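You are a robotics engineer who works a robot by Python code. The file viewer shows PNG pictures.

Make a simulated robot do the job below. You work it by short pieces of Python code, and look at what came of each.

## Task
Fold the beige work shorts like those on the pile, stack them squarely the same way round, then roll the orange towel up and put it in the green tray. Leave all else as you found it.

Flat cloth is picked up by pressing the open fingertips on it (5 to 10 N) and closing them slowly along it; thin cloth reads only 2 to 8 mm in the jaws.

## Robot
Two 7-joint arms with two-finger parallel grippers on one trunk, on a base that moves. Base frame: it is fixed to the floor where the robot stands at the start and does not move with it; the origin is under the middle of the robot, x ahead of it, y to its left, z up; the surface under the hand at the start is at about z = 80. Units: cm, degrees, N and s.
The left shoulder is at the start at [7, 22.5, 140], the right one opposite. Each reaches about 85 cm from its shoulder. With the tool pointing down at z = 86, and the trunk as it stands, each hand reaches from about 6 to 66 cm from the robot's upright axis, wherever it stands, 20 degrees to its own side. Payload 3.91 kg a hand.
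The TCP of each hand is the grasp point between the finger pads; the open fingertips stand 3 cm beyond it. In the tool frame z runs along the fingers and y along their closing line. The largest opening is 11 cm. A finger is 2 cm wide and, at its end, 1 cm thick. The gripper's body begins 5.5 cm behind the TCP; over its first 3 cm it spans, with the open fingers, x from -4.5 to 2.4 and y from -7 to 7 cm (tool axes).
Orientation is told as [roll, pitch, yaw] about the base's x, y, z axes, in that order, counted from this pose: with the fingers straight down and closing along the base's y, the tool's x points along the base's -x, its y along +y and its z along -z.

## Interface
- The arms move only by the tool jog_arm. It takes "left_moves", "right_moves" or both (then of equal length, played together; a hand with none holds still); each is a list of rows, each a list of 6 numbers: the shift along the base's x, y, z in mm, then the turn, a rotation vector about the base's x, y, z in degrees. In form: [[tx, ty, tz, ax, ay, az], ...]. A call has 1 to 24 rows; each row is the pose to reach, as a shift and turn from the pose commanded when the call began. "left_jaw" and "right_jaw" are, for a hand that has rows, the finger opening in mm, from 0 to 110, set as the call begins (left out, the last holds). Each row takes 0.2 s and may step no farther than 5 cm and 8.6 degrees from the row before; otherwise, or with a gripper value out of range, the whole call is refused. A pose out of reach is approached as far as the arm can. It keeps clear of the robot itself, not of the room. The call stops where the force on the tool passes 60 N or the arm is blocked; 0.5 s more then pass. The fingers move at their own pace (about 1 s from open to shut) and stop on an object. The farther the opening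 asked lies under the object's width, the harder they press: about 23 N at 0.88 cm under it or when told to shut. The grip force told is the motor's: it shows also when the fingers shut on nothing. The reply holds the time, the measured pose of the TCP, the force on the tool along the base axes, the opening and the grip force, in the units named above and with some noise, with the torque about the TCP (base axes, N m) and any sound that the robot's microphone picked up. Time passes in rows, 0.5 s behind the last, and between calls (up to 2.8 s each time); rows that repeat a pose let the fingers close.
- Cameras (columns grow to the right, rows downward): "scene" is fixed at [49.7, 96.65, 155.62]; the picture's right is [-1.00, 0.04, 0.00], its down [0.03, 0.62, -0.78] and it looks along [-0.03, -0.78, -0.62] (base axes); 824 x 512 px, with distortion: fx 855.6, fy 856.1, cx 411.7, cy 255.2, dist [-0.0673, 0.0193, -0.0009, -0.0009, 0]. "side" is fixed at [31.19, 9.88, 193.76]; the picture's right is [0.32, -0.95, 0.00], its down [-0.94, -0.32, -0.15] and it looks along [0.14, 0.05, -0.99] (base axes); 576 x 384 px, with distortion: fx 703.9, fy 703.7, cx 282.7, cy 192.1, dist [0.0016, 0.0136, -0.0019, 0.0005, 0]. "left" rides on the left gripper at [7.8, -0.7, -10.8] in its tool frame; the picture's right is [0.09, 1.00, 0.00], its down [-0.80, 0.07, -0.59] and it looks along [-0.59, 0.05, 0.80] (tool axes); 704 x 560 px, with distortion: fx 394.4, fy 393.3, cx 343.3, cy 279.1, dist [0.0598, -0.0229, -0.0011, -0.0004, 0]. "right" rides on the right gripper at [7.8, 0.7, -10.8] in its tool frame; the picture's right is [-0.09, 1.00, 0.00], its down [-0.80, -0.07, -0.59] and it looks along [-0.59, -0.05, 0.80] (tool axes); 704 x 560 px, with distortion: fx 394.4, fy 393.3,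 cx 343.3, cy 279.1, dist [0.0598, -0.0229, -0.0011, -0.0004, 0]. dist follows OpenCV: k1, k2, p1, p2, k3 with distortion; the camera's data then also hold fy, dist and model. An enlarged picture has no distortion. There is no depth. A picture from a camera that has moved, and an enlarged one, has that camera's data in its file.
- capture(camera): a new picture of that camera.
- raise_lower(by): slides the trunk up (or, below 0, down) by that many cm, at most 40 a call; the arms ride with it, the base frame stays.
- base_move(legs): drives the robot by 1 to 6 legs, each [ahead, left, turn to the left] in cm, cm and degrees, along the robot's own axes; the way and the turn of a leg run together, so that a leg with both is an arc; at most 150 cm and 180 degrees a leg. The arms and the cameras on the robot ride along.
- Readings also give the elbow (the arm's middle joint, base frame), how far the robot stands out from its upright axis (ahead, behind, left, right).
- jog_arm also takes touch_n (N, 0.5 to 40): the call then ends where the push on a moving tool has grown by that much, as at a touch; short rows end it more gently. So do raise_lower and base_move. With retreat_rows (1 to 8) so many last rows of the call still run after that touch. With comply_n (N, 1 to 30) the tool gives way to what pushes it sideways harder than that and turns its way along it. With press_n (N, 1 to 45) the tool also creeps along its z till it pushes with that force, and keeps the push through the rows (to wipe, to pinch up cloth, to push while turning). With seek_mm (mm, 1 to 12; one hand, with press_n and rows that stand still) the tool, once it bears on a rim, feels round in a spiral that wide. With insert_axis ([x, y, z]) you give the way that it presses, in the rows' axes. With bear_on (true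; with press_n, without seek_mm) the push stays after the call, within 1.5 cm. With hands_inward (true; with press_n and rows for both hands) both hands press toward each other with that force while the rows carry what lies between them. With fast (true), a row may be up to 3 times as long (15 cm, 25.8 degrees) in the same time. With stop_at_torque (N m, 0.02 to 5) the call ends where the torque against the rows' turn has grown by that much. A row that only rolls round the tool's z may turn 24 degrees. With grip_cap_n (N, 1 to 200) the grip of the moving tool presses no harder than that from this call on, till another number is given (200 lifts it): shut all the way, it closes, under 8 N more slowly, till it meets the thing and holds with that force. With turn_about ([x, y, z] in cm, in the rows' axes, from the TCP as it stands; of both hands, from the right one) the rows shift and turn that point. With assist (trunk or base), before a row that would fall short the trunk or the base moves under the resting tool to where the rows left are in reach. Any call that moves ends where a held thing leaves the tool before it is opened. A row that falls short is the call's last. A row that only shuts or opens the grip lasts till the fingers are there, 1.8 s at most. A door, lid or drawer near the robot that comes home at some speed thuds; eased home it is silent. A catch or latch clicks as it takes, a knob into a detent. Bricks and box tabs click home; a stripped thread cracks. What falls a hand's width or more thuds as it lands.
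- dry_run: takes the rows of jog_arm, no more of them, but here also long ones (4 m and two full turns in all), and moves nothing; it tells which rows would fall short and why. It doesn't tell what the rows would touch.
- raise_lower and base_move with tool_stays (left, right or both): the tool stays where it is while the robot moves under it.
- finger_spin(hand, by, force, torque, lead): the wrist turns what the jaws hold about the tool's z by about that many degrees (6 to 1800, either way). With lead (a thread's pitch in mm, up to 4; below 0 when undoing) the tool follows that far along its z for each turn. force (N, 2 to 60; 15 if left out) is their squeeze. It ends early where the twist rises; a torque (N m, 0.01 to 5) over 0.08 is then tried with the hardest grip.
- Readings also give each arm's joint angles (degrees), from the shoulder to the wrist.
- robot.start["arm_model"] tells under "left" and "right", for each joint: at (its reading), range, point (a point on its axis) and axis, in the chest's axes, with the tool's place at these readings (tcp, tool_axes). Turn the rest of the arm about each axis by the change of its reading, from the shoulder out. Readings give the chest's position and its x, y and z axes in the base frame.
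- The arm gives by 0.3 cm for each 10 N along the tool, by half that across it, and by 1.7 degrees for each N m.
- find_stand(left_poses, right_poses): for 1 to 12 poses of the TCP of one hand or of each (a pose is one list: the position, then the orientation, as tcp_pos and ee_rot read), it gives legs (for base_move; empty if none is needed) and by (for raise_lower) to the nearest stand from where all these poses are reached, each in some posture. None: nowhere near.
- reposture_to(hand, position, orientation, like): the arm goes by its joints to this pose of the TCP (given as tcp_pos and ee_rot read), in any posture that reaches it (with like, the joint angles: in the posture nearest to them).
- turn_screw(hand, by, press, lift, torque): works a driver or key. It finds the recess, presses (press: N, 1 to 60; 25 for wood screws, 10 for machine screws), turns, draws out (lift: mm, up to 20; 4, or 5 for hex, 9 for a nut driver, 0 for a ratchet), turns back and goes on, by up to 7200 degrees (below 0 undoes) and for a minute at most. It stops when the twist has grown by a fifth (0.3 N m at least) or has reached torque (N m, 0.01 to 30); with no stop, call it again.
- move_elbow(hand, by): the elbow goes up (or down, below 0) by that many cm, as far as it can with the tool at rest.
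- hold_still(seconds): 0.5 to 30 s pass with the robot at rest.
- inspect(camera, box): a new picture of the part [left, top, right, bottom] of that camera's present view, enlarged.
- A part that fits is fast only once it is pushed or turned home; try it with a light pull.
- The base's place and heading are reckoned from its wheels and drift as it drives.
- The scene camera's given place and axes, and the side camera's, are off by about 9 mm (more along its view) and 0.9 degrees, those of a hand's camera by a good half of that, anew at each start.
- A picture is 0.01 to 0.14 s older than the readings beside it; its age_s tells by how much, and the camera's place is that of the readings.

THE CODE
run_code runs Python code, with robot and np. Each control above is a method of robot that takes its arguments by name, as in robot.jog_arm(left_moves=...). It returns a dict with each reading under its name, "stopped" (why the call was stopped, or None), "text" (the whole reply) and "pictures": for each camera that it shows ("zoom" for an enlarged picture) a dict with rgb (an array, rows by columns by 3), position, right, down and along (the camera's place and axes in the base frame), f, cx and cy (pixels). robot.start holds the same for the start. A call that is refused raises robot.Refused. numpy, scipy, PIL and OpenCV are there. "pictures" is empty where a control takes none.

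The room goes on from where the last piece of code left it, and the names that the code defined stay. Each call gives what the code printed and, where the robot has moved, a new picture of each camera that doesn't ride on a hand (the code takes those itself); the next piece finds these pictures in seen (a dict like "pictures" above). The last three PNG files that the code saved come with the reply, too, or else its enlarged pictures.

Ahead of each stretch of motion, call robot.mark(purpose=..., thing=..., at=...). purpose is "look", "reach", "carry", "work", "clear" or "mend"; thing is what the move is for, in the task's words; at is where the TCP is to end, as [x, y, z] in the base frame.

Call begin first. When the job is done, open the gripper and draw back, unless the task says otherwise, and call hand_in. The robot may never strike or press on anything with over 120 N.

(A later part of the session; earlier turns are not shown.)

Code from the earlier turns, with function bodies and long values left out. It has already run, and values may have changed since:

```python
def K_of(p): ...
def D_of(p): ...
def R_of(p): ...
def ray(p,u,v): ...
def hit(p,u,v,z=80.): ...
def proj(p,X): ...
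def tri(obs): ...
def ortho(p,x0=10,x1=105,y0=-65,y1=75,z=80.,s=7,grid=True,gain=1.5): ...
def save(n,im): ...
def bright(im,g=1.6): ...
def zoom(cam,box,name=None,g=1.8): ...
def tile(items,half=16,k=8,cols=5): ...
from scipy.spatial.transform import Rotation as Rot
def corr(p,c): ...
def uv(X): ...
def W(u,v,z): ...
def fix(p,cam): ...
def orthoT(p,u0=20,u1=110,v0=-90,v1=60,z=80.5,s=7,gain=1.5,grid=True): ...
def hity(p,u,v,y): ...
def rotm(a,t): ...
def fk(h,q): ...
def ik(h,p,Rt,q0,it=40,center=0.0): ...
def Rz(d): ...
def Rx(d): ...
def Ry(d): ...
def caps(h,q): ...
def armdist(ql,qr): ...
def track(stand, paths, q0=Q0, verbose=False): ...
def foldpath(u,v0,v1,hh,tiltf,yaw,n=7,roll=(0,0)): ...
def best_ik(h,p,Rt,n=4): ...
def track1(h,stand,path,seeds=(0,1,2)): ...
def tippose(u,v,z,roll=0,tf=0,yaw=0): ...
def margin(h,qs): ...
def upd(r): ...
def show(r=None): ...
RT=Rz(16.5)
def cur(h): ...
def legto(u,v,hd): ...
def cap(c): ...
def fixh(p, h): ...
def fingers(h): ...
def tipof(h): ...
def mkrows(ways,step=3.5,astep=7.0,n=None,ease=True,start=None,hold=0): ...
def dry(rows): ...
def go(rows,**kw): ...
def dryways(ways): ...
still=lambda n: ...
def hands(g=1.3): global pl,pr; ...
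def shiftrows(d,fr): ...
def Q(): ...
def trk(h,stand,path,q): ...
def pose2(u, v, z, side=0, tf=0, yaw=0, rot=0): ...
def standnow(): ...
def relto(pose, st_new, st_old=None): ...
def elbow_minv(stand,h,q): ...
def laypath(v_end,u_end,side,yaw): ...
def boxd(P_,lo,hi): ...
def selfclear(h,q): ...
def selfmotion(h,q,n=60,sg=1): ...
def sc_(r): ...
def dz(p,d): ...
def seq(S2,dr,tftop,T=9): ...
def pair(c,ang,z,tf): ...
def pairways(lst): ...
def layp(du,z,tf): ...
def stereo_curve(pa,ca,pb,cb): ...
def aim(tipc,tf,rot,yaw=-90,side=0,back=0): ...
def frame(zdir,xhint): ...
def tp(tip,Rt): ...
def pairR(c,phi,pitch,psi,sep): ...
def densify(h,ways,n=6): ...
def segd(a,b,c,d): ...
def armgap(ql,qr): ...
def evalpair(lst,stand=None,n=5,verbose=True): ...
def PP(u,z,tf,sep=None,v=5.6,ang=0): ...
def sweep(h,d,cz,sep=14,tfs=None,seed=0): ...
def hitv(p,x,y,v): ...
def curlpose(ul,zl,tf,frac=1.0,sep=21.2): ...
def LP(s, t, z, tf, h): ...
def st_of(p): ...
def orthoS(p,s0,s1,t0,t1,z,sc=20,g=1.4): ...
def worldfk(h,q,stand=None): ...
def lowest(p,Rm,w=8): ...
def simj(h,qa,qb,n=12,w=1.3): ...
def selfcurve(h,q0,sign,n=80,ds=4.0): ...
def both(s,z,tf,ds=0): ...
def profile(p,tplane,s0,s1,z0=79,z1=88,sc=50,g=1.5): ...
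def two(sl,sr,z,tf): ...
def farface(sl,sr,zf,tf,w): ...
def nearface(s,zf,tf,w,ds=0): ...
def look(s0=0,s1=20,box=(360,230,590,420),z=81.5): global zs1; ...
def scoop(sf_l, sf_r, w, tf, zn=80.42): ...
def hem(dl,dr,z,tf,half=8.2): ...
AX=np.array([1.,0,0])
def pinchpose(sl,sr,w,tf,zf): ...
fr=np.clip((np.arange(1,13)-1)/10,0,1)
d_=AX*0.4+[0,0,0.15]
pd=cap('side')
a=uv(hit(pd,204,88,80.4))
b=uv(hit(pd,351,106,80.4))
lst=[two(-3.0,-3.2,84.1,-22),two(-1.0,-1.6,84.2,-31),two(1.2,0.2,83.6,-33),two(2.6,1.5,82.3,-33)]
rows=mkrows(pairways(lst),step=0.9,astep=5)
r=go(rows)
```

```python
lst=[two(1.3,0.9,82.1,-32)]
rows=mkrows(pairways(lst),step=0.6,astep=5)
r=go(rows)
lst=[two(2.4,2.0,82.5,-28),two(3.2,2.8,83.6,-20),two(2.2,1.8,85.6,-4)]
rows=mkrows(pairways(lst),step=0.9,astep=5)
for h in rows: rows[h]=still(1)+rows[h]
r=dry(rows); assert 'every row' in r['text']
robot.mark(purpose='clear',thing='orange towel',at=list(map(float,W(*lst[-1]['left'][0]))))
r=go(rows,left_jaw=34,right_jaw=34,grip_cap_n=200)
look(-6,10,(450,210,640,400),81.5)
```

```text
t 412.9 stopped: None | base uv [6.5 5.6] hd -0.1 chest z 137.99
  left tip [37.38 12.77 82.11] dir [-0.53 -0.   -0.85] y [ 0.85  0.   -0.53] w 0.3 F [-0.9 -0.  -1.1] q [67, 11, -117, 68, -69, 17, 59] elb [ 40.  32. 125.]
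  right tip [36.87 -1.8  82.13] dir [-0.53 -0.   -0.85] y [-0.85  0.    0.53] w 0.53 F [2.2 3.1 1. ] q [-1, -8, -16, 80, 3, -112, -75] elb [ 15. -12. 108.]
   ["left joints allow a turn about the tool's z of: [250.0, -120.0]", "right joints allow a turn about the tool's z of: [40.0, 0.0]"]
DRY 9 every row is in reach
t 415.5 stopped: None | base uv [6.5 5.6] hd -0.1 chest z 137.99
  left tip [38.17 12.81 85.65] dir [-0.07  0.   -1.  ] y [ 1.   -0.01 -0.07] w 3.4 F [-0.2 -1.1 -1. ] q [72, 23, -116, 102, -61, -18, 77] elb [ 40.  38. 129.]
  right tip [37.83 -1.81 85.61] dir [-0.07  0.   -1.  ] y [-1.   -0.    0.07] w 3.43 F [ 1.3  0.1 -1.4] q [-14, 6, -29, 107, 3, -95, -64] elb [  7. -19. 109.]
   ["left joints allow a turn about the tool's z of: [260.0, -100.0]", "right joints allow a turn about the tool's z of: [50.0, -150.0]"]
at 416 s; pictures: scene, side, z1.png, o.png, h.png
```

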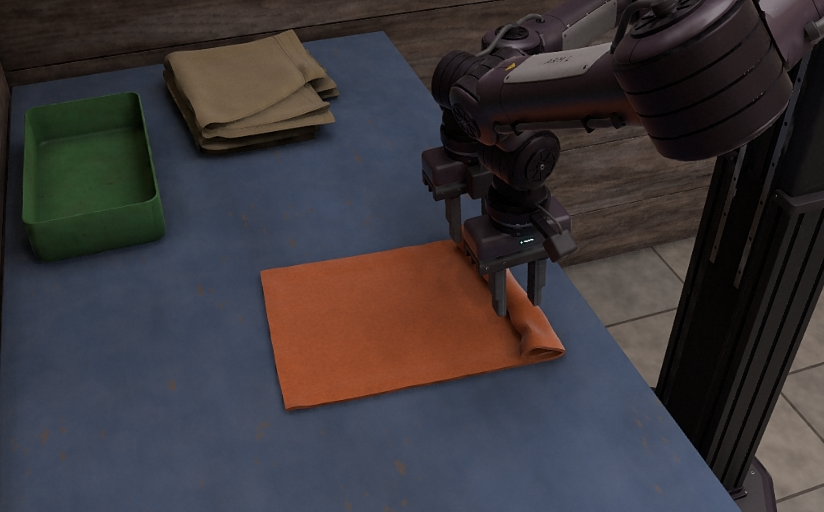

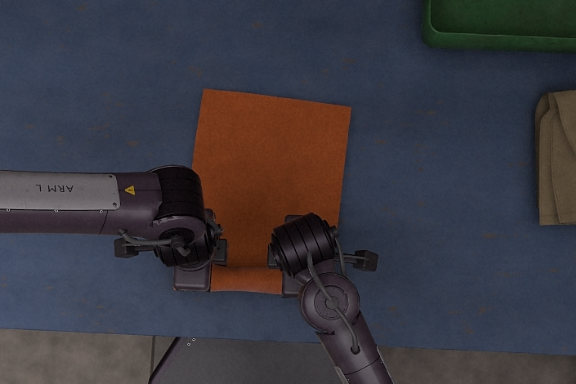

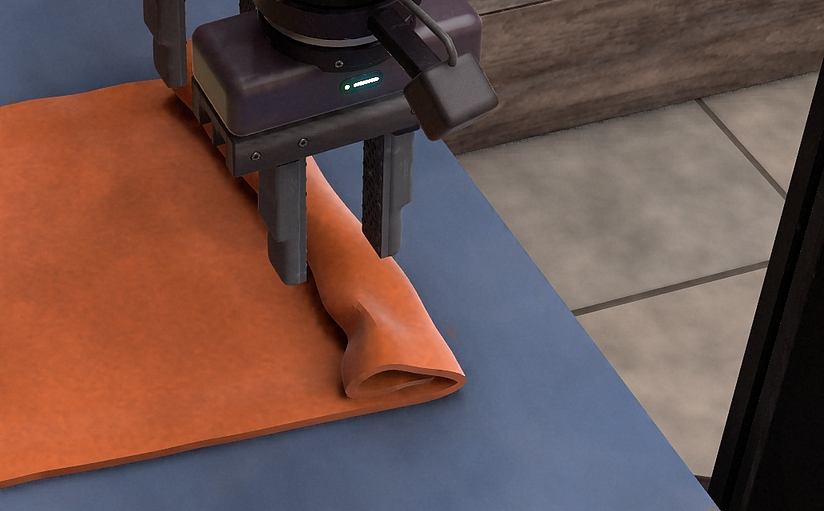

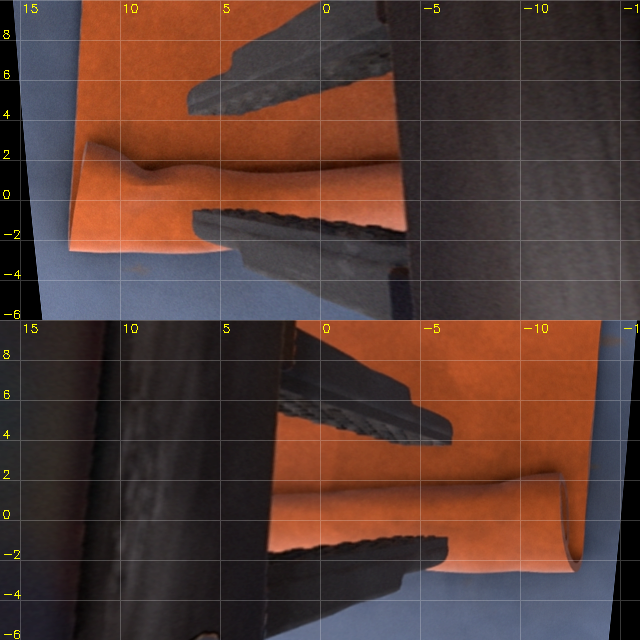

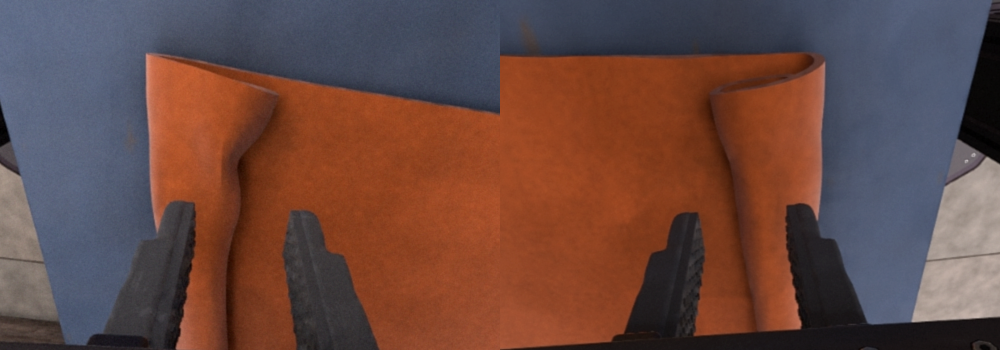

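```python
TL,TR=7.6,-8.0
def pinch(sl,sr,w,tf,zf,zh,press=4):
    lst=[pinchpose(sl+0.1,sr+0.1,w,tf-3,zh),pinchpose(sl,sr,w,tf,zf)]
    rows=mkrows(pairways(lst),step=1.0,astep=4.5)
    r=dry(rows); assert 'every row' in r['text']
    robot.mark(purpose='reach',thing='orange towel',at=list(map(float,W(*lst[-1]['left'][0]))))
    r=go(rows,left_jaw=w*10,right_jaw=w*10,grip_cap_n=200)
    r=go({'left_moves':still(3),'right_moves':still(3)},press_n=press)
pinch(0.0,0.1,4.0,13,81.7,84.6)
look(-6,10,(450,210,640,400),81.2)
```

```text
DRY 10 every row is in reach
t 418.0 stopped: None | base uv [6.5 5.6] hd -0.1 chest z 137.96
  left tip [34.   13.17 81.23] dir [ 0.22 -0.   -0.97] y [0.97 0.   0.22] w 4.0 F [-0.4 -0.7 -0.6] q [65, 21, -128, 108, -48, -48, 80] elb [ 39.  37. 125.]
  right tip [34.1  -2.46 81.22] dir [ 0.23 -0.   -0.97] y [-0.97  0.01 -0.23] w 4.03 F [-0.2 -2.1  0.9] q [-13, 29, -54, 110, 18, -71, -48] elb [  8. -30. 111.]
   ["left joints allow a turn about the tool's z of: [270.0, -280.0]", "right joints allow a turn about the tool's z of: [120.0, -270.0]"]
t 419.0 stopped: None | base uv [6.5 5.6] hd -0.1 chest z 137.96
  left tip [34.08 13.15 80.89] dir [ 0.22 -0.   -0.97] y [0.97 0.   0.22] w 4.0 F [-1.3 -0.2  1. ] q [65, 20, -128, 107, -47, -48, 80] elb [ 39.  37. 125.]
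  right tip [34.12 -2.45 81.1 ] dir [ 0.23 -0.   -0.97] y [-0.97  0.01 -0.23] w 4.05 F [ 0.9 -0.8  0.7] q [-13, 29, -54, 110, 18, -71, -48] elb [  8. -30. 111.]
   ["left joints allow a turn about the tool's z of: [270.0, -280.0]", "right joints allow a turn about the tool's z of: [120.0, -270.0]"]
at 419 s; pictures: scene, side, z1.png, o.png, h.png
```

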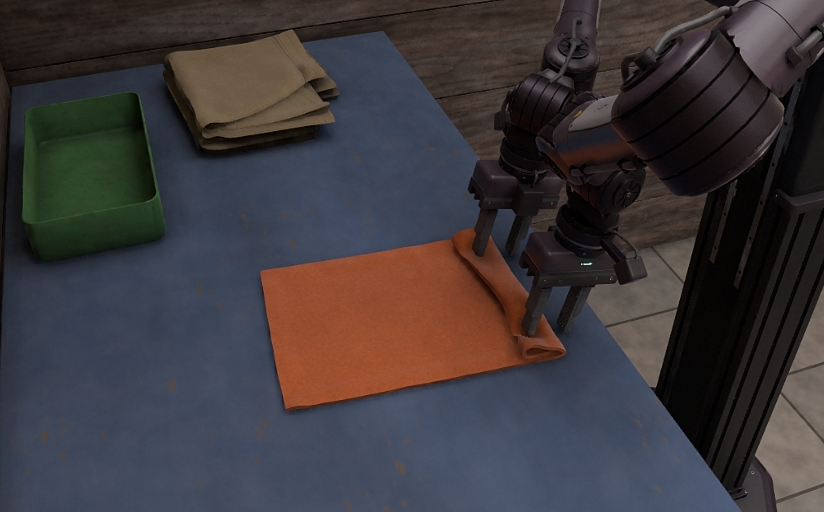

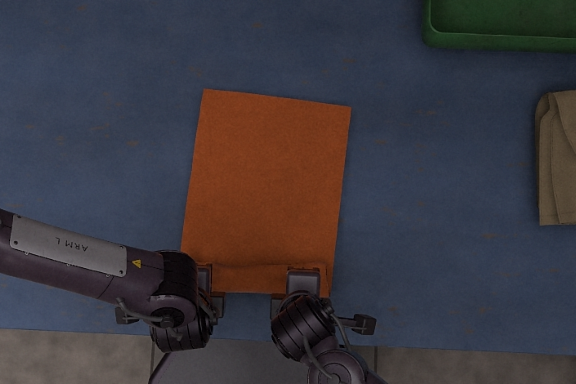

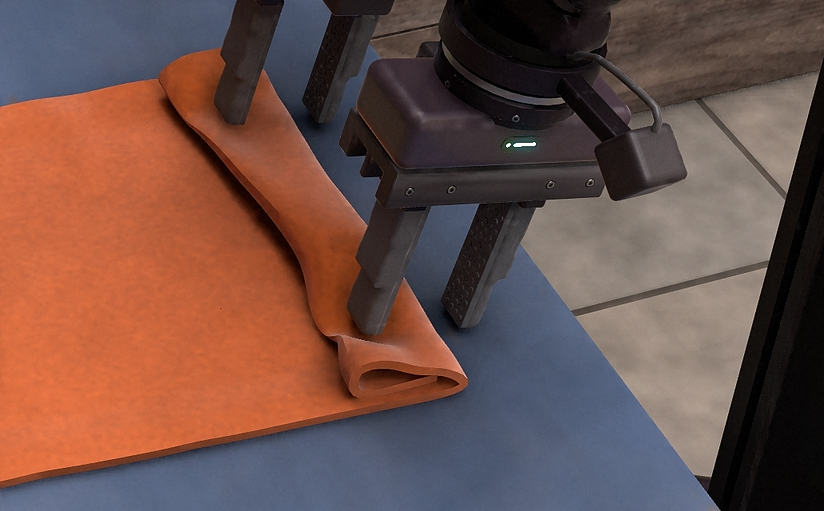

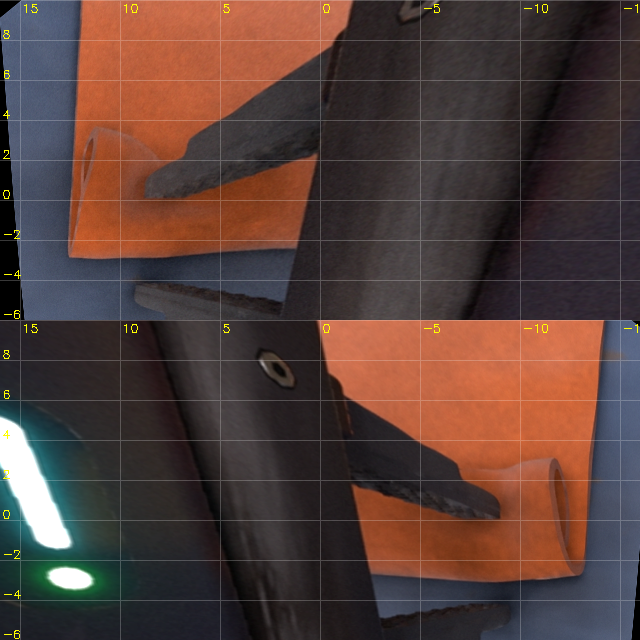

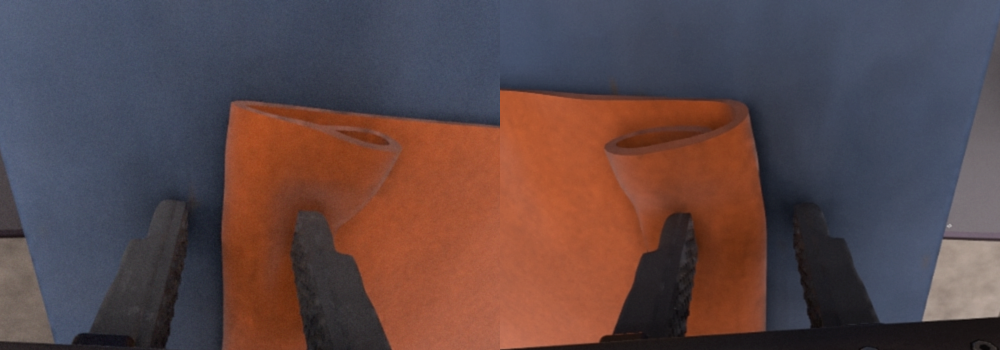

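```python
def closepinch(w0,w1,dzl,dzr,frac=0.8):
    n=(w0-w1)/1.4/0.2
    fr=np.clip((np.arange(1,int(n)+4)-1)/n,0,1);d=(w0-w1)/2*frac
    return go({'left_moves':shiftrows(AX*d+[0,0,dzl],fr),'right_moves':shiftrows(AX*d+[0,0,dzr],fr)},left_jaw=0,right_jaw=0,grip_cap_n=7.5)
robot.mark(purpose='work',thing='orange towel',at=list(map(float,W(*both(3.5,82.5,-30)['left'][0]))))
r=closepinch(4.0,0.8,0.2,0.0)
sl,sr=st_of(tipof('left'))[0],st_of(tipof('right'))[0]
lst=[two(sl-0.6,sr-0.6,82.4,6),two(sl-1.0,sr-1.2,83.6,-6),two(sl-0.2,sr-0.7,84.1,-20)]
rows=mkrows(pairways(lst),step=0.9,astep=5.5)
r=dry(rows); assert 'every row' in r['text']
r=go(rows,grip_cap_n=15)
look(-6,10,(450,210,640,400),81.2)
```

```text
t 424.7 stopped: None | base uv [6.5 5.6] hd -0.1 chest z 137.96
  left tip [35.2  13.14 81.13] dir [ 0.22 -0.   -0.97] y [ 0.97 -0.    0.22] w 1.15 F [-1.2 -1.   4.3] q [66, 21, -127, 106, -47, -46, 78] elb [ 39.  37. 125.]
  right tip [35.36 -2.46 81.15] dir [ 0.23  0.   -0.97] y [-0.97  0.01 -0.23] w 0.57 F [-1.6 -0.1  0.6] q [-13, 28, -51, 109, 15, -71, -49] elb [  8. -29. 111.]
   ["left joints allow a turn about the tool's z of: [270.0, -280.0]", "right joints allow a turn about the tool's z of: [120.0, -270.0]"]
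DRY 8 every row is in reach
t 426.8 stopped: None | base uv [6.5 5.6] hd -0.1 chest z 137.99
  left tip [35.17 13.23 83.99] dir [-0.34 -0.   -0.94] y [ 0.94  0.   -0.34] w 0.69 F [-1.1  1.9 -1.5] q [69, 21, -116, 91, -64, -1, 71] elb [ 40.  37. 127.]
  right tip [34.7  -2.33 83.99] dir [-0.35 -0.   -0.94] y [-0.94 -0.    0.35] w 0.51 F [ 0.4  2.3 -0.2] q [-13, -3, -20, 98, -2, -106, -68] elb [  8. -15. 108.]
   ["left joints allow a turn about the tool's z of: [260.0, -110.0]", "right joints allow a turn about the tool's z of: [30.0, -60.0]"]
at 427 s; pictures: scene, side, z1.png, o.png, h.png
```

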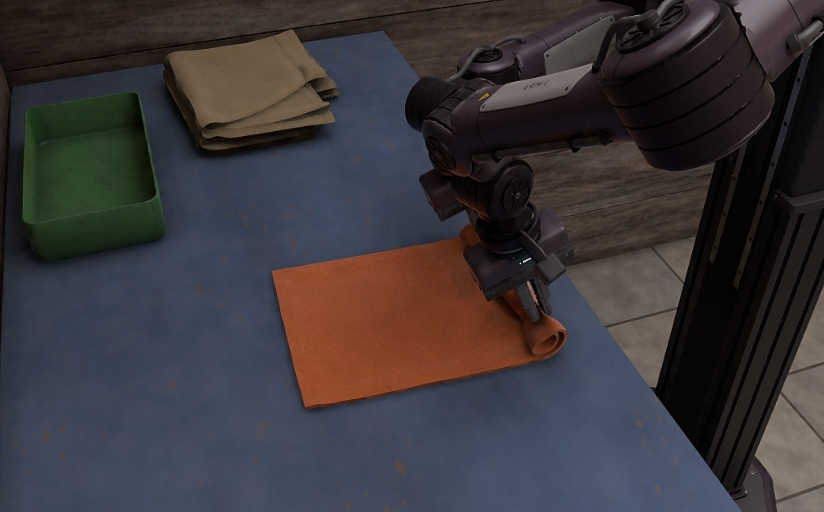

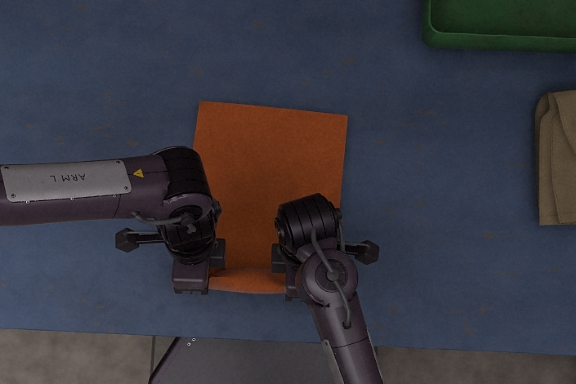

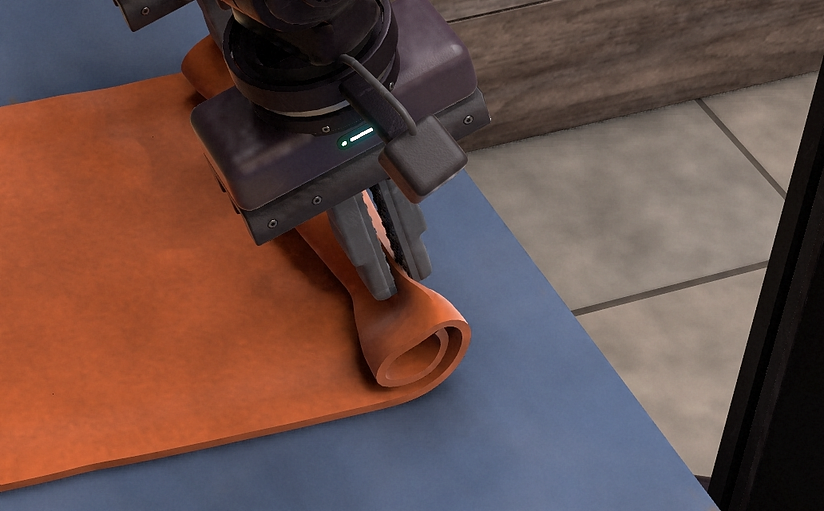

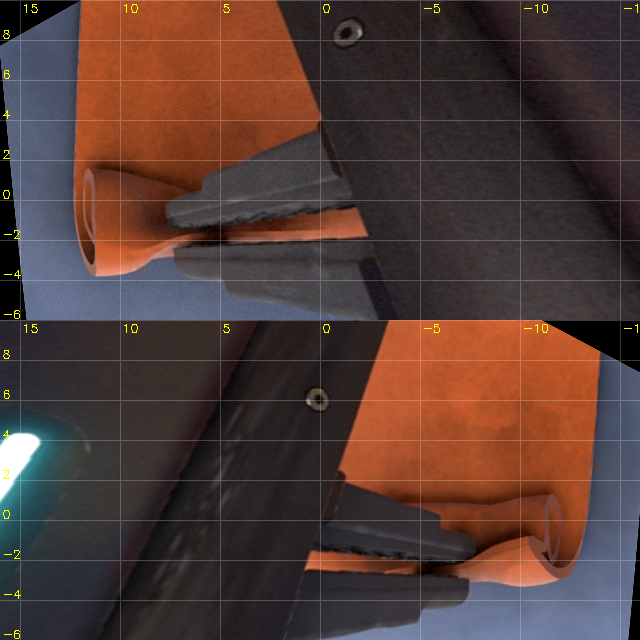

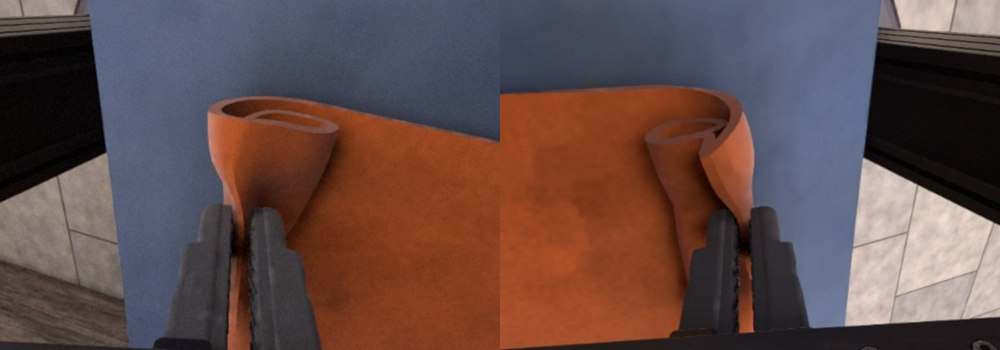

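```python
def twoz(sl,zl_,sr,zr_,tf): return {'left':LP(sl,TL,zl_,tf,'left'),'right':LP(sr,TR,zr_,tf,'right')}
for tf in (-31,-29,-27):
    lst=[twoz(0.3,84.6,-0.2,85.3,-25),twoz(1.9,84.7,1.7,85.6,-28),twoz(3.8,84.0,3.7,84.7,tf),twoz(4.6,82.8,4.5,82.9,tf)]
    rows=mkrows(pairways(lst),step=0.9,astep=5)
    r=dry(rows)
    if 'every row' in r['text']: break
assert 'every row' in r['text']
r=go(rows)
look(-4,12,(440,220,630,400),81.5)
```

```text
DRY 11 every row is in reach
t 429.5 stopped: None | base uv [6.5 5.6] hd -0.1 chest z 137.95
  left tip [40.67 13.23 82.78] dir [-0.51  0.   -0.86] y [ 0.86  0.   -0.51] w 0.67 F [-0.9 -0.1 -0.6] q [68, 9, -118, 62, -70, 20, 55] elb [ 41.  31. 126.]
  right tip [40.51 -2.42 82.89] dir [-0.51 -0.   -0.86] y [-0.86  0.    0.51] w 0.51 F [0.4 1.7 0.1] q [4, -8, -15, 76, 4, -112, -77] elb [ 17. -12. 109.]
   ["left joints allow a turn about the tool's z of: [250.0, -120.0]", "right joints allow a turn about the tool's z of: [40.0, 0.0]"]
at 429 s; pictures: scene, side, z1.png, o.png, h.png
```

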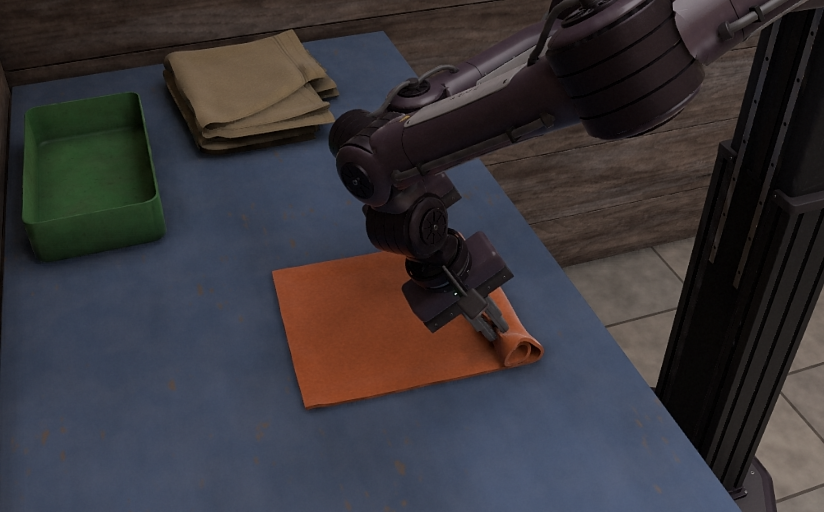

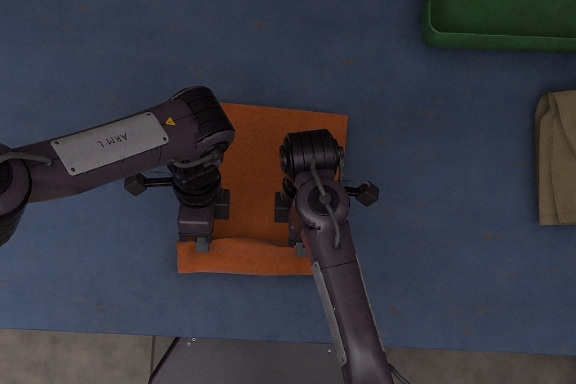

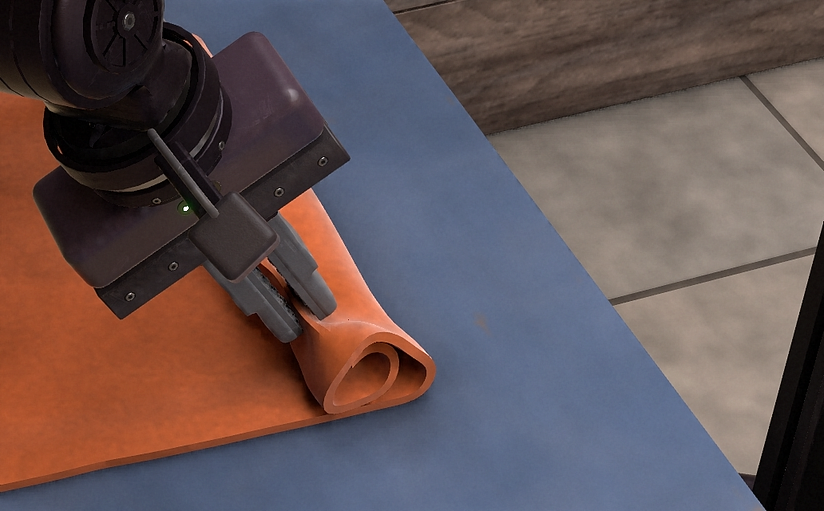

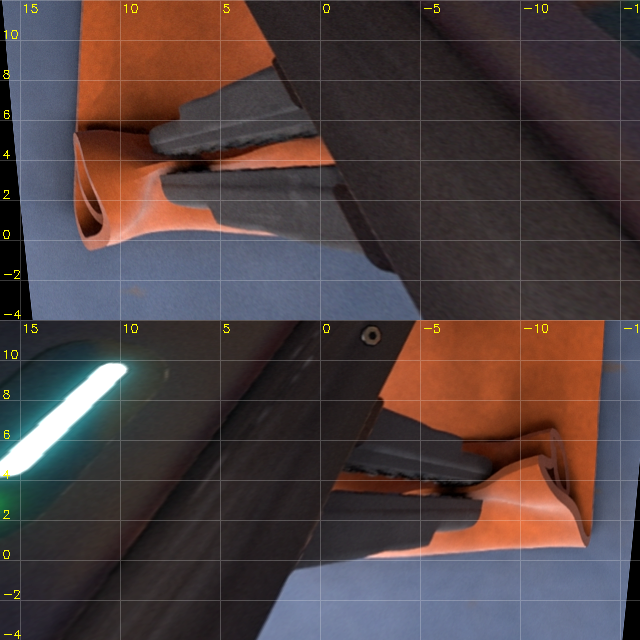

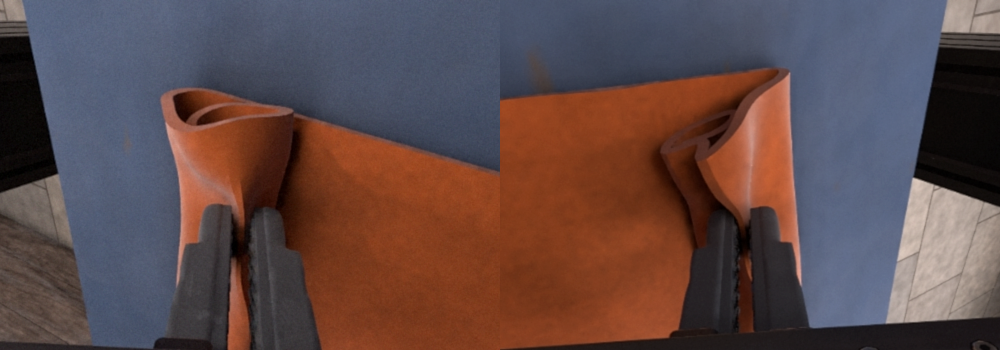

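```python
zr=fixh(zoom('right',[230,55,420,235],'zr.png',1.5),'right')
zl=fixh(zoom('left',[240,70,420,235],'zl.png',1.5),'left')
zd=fix(zoom('side',[165,205,335,300],'z3.png',1.7),'side')
```

```text
at 429 s; pictures: zr.png, zl.png, z3.png
```

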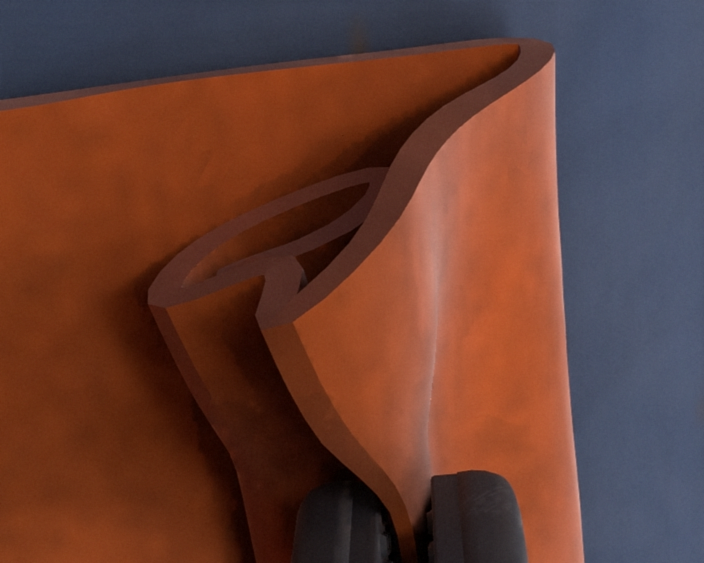

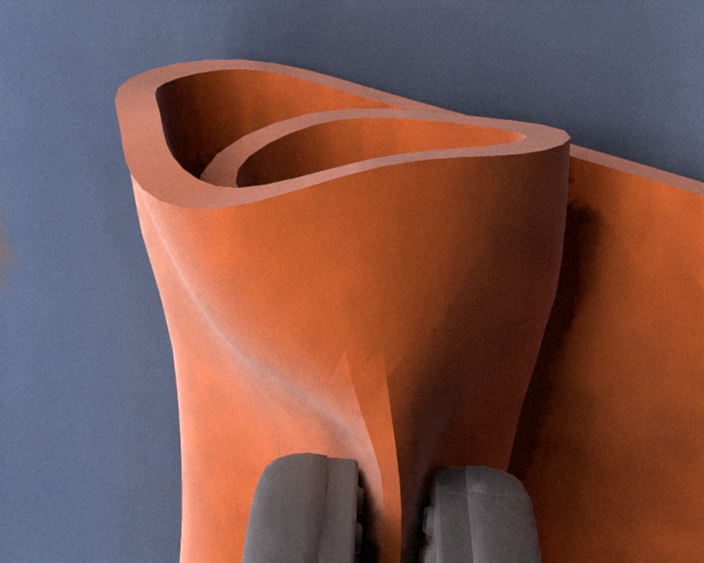

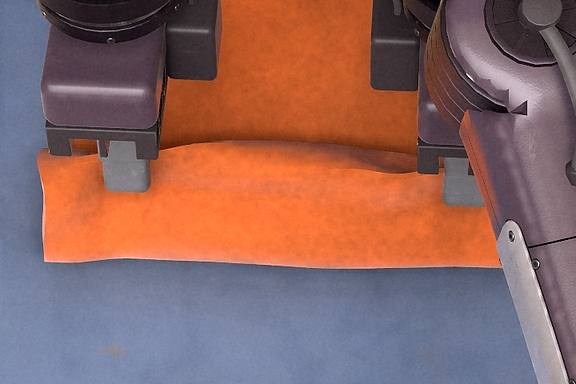

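```python
def gen(l,r_): return {'left':LP(l[0],TL,l[1],l[2],'left'),'right':LP(r_[0],TR,r_[1],r_[2],'right')}
lst=[gen((2.9,83.8,-26),(2.6,83.6,-24)),gen((0.8,83.9,-16),(0,83.6,-12)),gen((-0.4,83.3,-5),(-2.0,82.9,2)),gen((-1.0,82.6,2),(-3.0,81.9,13))]
rows=mkrows(pairways(lst),step=1.0,astep=5.5)
r=dry(rows); assert 'every row' in r['text']
robot.mark(purpose='mend',thing='orange towel',at=list(map(float,W(*lst[-1]['right'][0]))))
r=go(rows)
w=[LP(-4.2,TR,82.7,13,'right'),LP(-3.6,TR,84.3,12,'right')]
rows=mkrows({'right':w},step=0.8,astep=5)
rows['right_moves']=still(1)+rows['right_moves']
r=dry(rows); assert 'every row' in r['text']
r=go(rows,right_jaw=46,grip_cap_n=200)
look(-8,8,(450,210,640,400),81.2)
```

```text
DRY 12 every row is in reach
t 432.9 stopped: None | base uv [6.5 5.6] hd -0.1 chest z 137.94
  left tip [35.02 13.2  82.55] dir [ 0.03  0.   -1.  ] y [ 1.   -0.    0.03] w 0.62 F [-0.5 -0.7 -1.9] q [68, 23, -122, 105, -55, -32, 78] elb [ 39.  38. 126.]
  right tip [33.03 -2.47 81.91] dir [ 0.22  0.01 -0.98] y [-0.98  0.   -0.22] w 0.51 F [-0.7 -0.5 -0.9] q [-14, 30, -54, 112, 20, -71, -50] elb [  8. -31. 112.]
   ["left joints allow a turn about the tool's z of: [260.0, -310.0]", "right joints allow a turn about the tool's z of: [120.0, -270.0]"]
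DRY 7 every row is in reach
t 435.2 stopped: None | base uv [6.5 5.6] hd -0.1 chest z 137.94
  left tip [35.   13.25 82.61] dir [ 0.03  0.   -1.  ] y [ 1.   -0.    0.03] w 0.62 F [-0.3 -0.2 -1. ] q [68, 23, -122, 105, -55, -32, 78] elb [ 39.  38. 126.]
  right tip [32.33 -2.4  84.26] dir [ 0.21 -0.   -0.98] y [-0.98 -0.   -0.21] w 4.62 F [-1.7 -0.2 -2.5] q [-13, 32, -57, 117, 23, -76, -50] elb [  8. -32. 112.]
   ["right joints allow a turn about the tool's z of: [140.0, -280.0]"]
at 435 s; pictures: scene, side, z1.png, o.png, h.png
```

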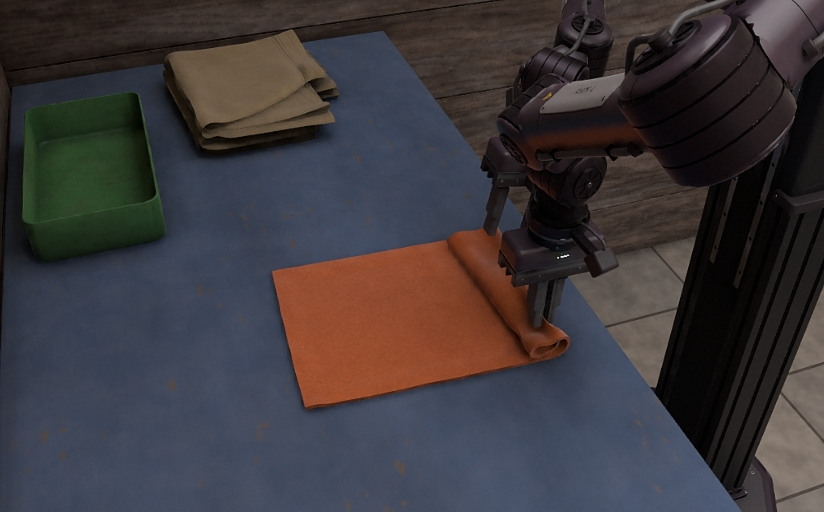

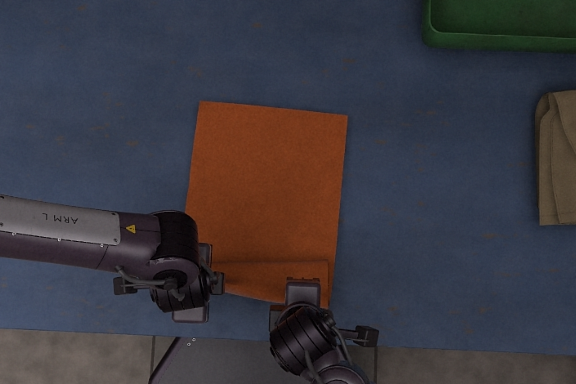

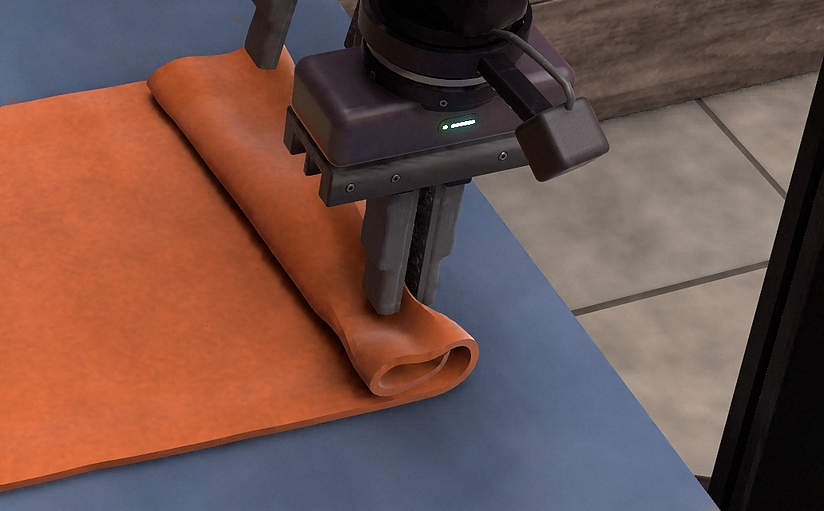

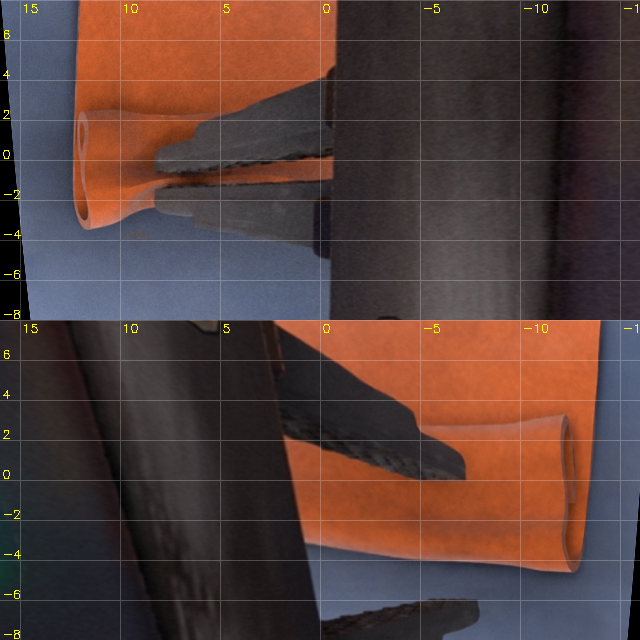

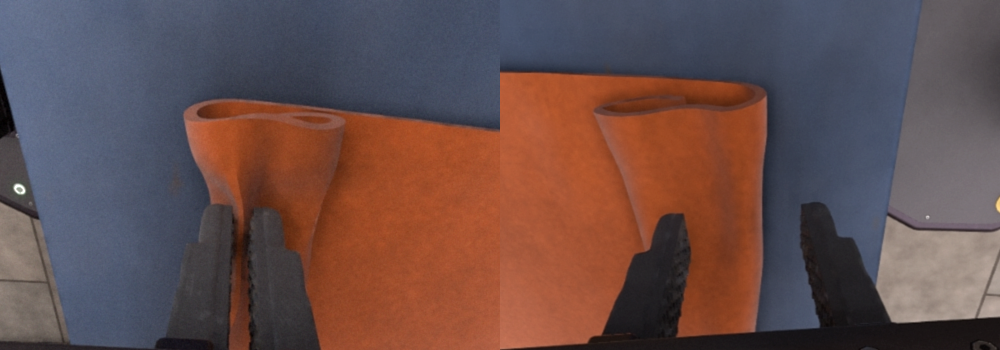

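```python
def ff(s,zf,tf,w,t,h):
    a=np.radians(tf);return LP(s-w/2*np.cos(a),t,zf-w/2*np.sin(a),tf,h)
tr=-8.8
w=[ff(1.5,84.8,2,9,tr,'right'),ff(4.0,83.6,-8,9,tr,'right'),ff(3.9,81.0,-14,9,tr,'right'),ff(2.6,80.82,-15,9,tr,'right'),ff(-1.6,80.82,-15,9,tr,'right')]
rows=mkrows({'right':w},step=0.9,astep=5)
r=dry(rows); assert 'every row' in r['text']
robot.mark(purpose='mend',thing='orange towel',at=list(map(float,W(*w[-1][0]))))
r=go(rows,right_jaw=90)
look(-10,6,(450,200,650,400),81.2)
```

```text
DRY 16 every row is in reach
t 438.7 stopped: None | base uv [6.5 5.6] hd -0.1 chest z 137.94
  left tip [35.01 13.28 82.6 ] dir [ 0.03  0.   -1.  ] y [ 1.   -0.    0.03] w 0.62 F [-0.6 -0.5 -0.9] q [68, 23, -122, 105, -55, -32, 78] elb [ 39.  38. 126.]
  right tip [30.1  -3.14 82.01] dir [-0.26 -0.   -0.97] y [-0.97 -0.    0.26] w 8.97 F [-0.   1.4 -1.8] q [-22, 5, -26, 105, 6, -97, -70] elb [  4. -18. 110.]
   ["right joints allow a turn about the tool's z of: [50.0, -140.0]"]
at 439 s; pictures: scene, side, z1.png, o.png, h.png
```

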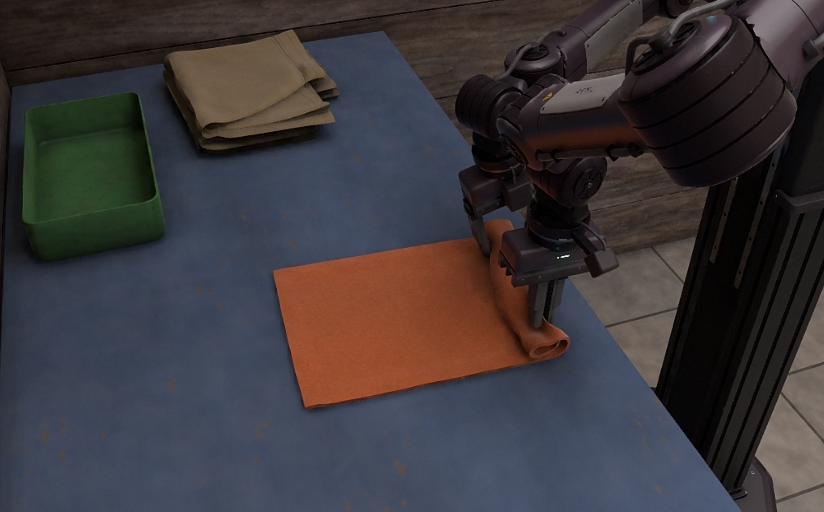

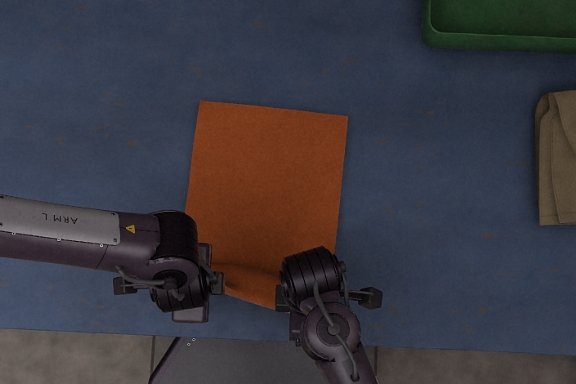

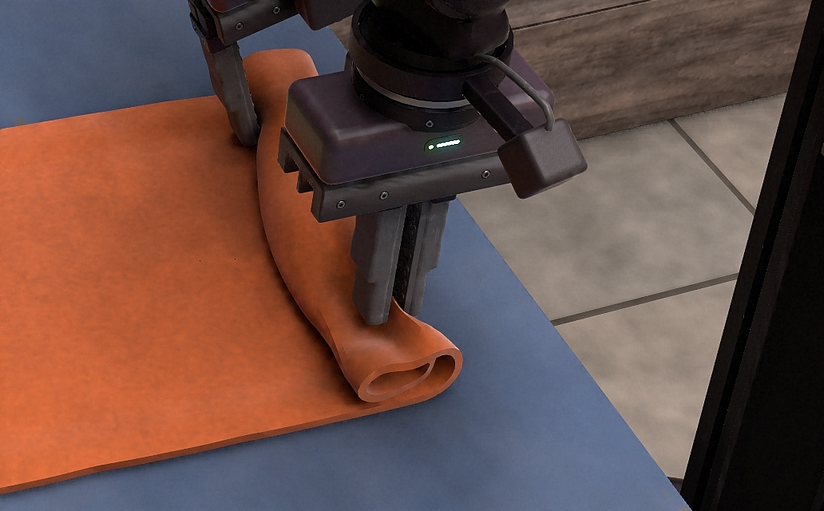

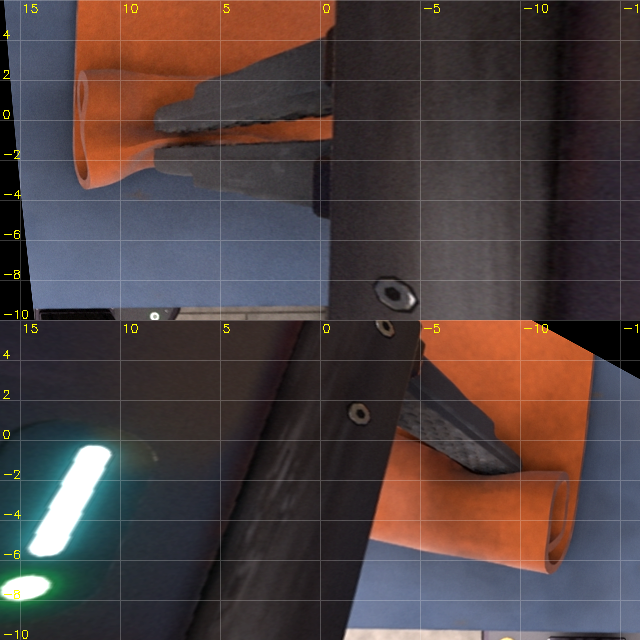

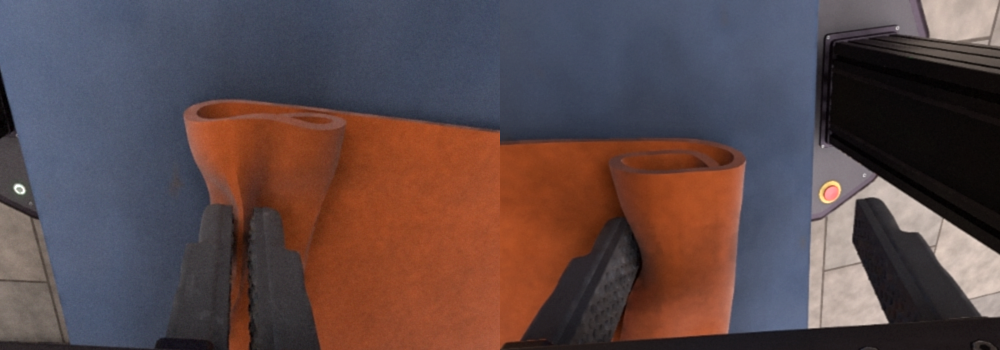

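```python
TR=-8.6
s_,t_,z_=st_of(tipof('right'))
w=[LP(s_+1.7,t_,z_+0.6,-12,'right'),LP(s_+3.4,t_,z_+1.5,-7,'right'),LP(s_+2.6,TR,84.6,2,'right'),pinchpose(0,-3.4,3.9,9,84.3)['right'],pinchpose(0,-3.5,3.9,12,81.4)['right']]
p0_,R0_=cur('right')
def row_of(pose,p0_,R0_): return list(map(float,np.r_[RT@(pose[0]-p0_)*10,RT@np.degrees(Rot.from_matrix(pose[1]@R0_.T).as_rotvec())]))
head=[row_of(a,p0_,R0_) for a in w[:2]]
tail=mkrows({'right':w[2:]},step=1.0,astep=4.5,start={'right':w[1]},ease=False)['right_moves']
def recompose(rw,base,p0_,R0_):
    p=base[0]+RT.T@np.array(rw[:3])/10;Rm=Rot.from_rotvec(np.radians(RT.T@np.array(rw[3:]))).as_matrix()@base[1]
    return row_of((p,Rm),p0_,R0_)
rows={'right_moves':head+[recompose(x,w[1],p0_,R0_) for x in tail]}
r=dry(rows); assert 'every row' in r['text']
robot.mark(purpose='reach',thing='orange towel',at=list(map(float,W(*w[-1][0]))))
r=go(rows,right_jaw=39)
r=go({'right_moves':still(5)},press_n=6)
look(-10,6,(450,200,650,400),81.2)
```

```text
DRY 10 every row is in reach
t 441.3 stopped: None | base uv [6.5 5.6] hd -0.1 chest z 137.91
  left tip [35.02 13.24 82.6 ] dir [ 0.03  0.   -1.  ] y [ 1.   -0.    0.03] w 0.62 F [-1.5 -0.1 -0.6] q [68, 23, -121, 105, -55, -32, 78] elb [ 39.  38. 126.]
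  right tip [30.66 -3.05 81.07] dir [ 0.21  0.   -0.98] y [-0.98  0.01 -0.21] w 3.91 F [ 0.5 -1.8  1.1] q [-16, 32, -56, 113, 23, -70, -50] elb [  7. -32. 112.]
   ["right joints allow a turn about the tool's z of: [130.0, -270.0]"]
t 442.5 stopped: None | base uv [6.5 5.6] hd -0.1 chest z 137.91
  left tip [35.   13.24 82.6 ] dir [ 0.03  0.   -1.  ] y [ 1.   -0.    0.03] w 0.62 F [-1.4 -0.1 -0.7] q [68, 23, -121, 105, -55, -32, 78] elb [ 39.  38. 126.]
  right tip [30.66 -3.05 80.63] dir [ 0.21  0.   -0.98] y [-0.98  0.01 -0.21] w 3.91 F [ 0.2 -3.   2.7] q [-16, 32, -56, 112, 22, -69, -50] elb [  7. -31. 112.]
   ["right joints allow a turn about the tool's z of: [120.0, -270.0]"]
at 443 s; pictures: scene, side, z1.png, o.png, h.png
```

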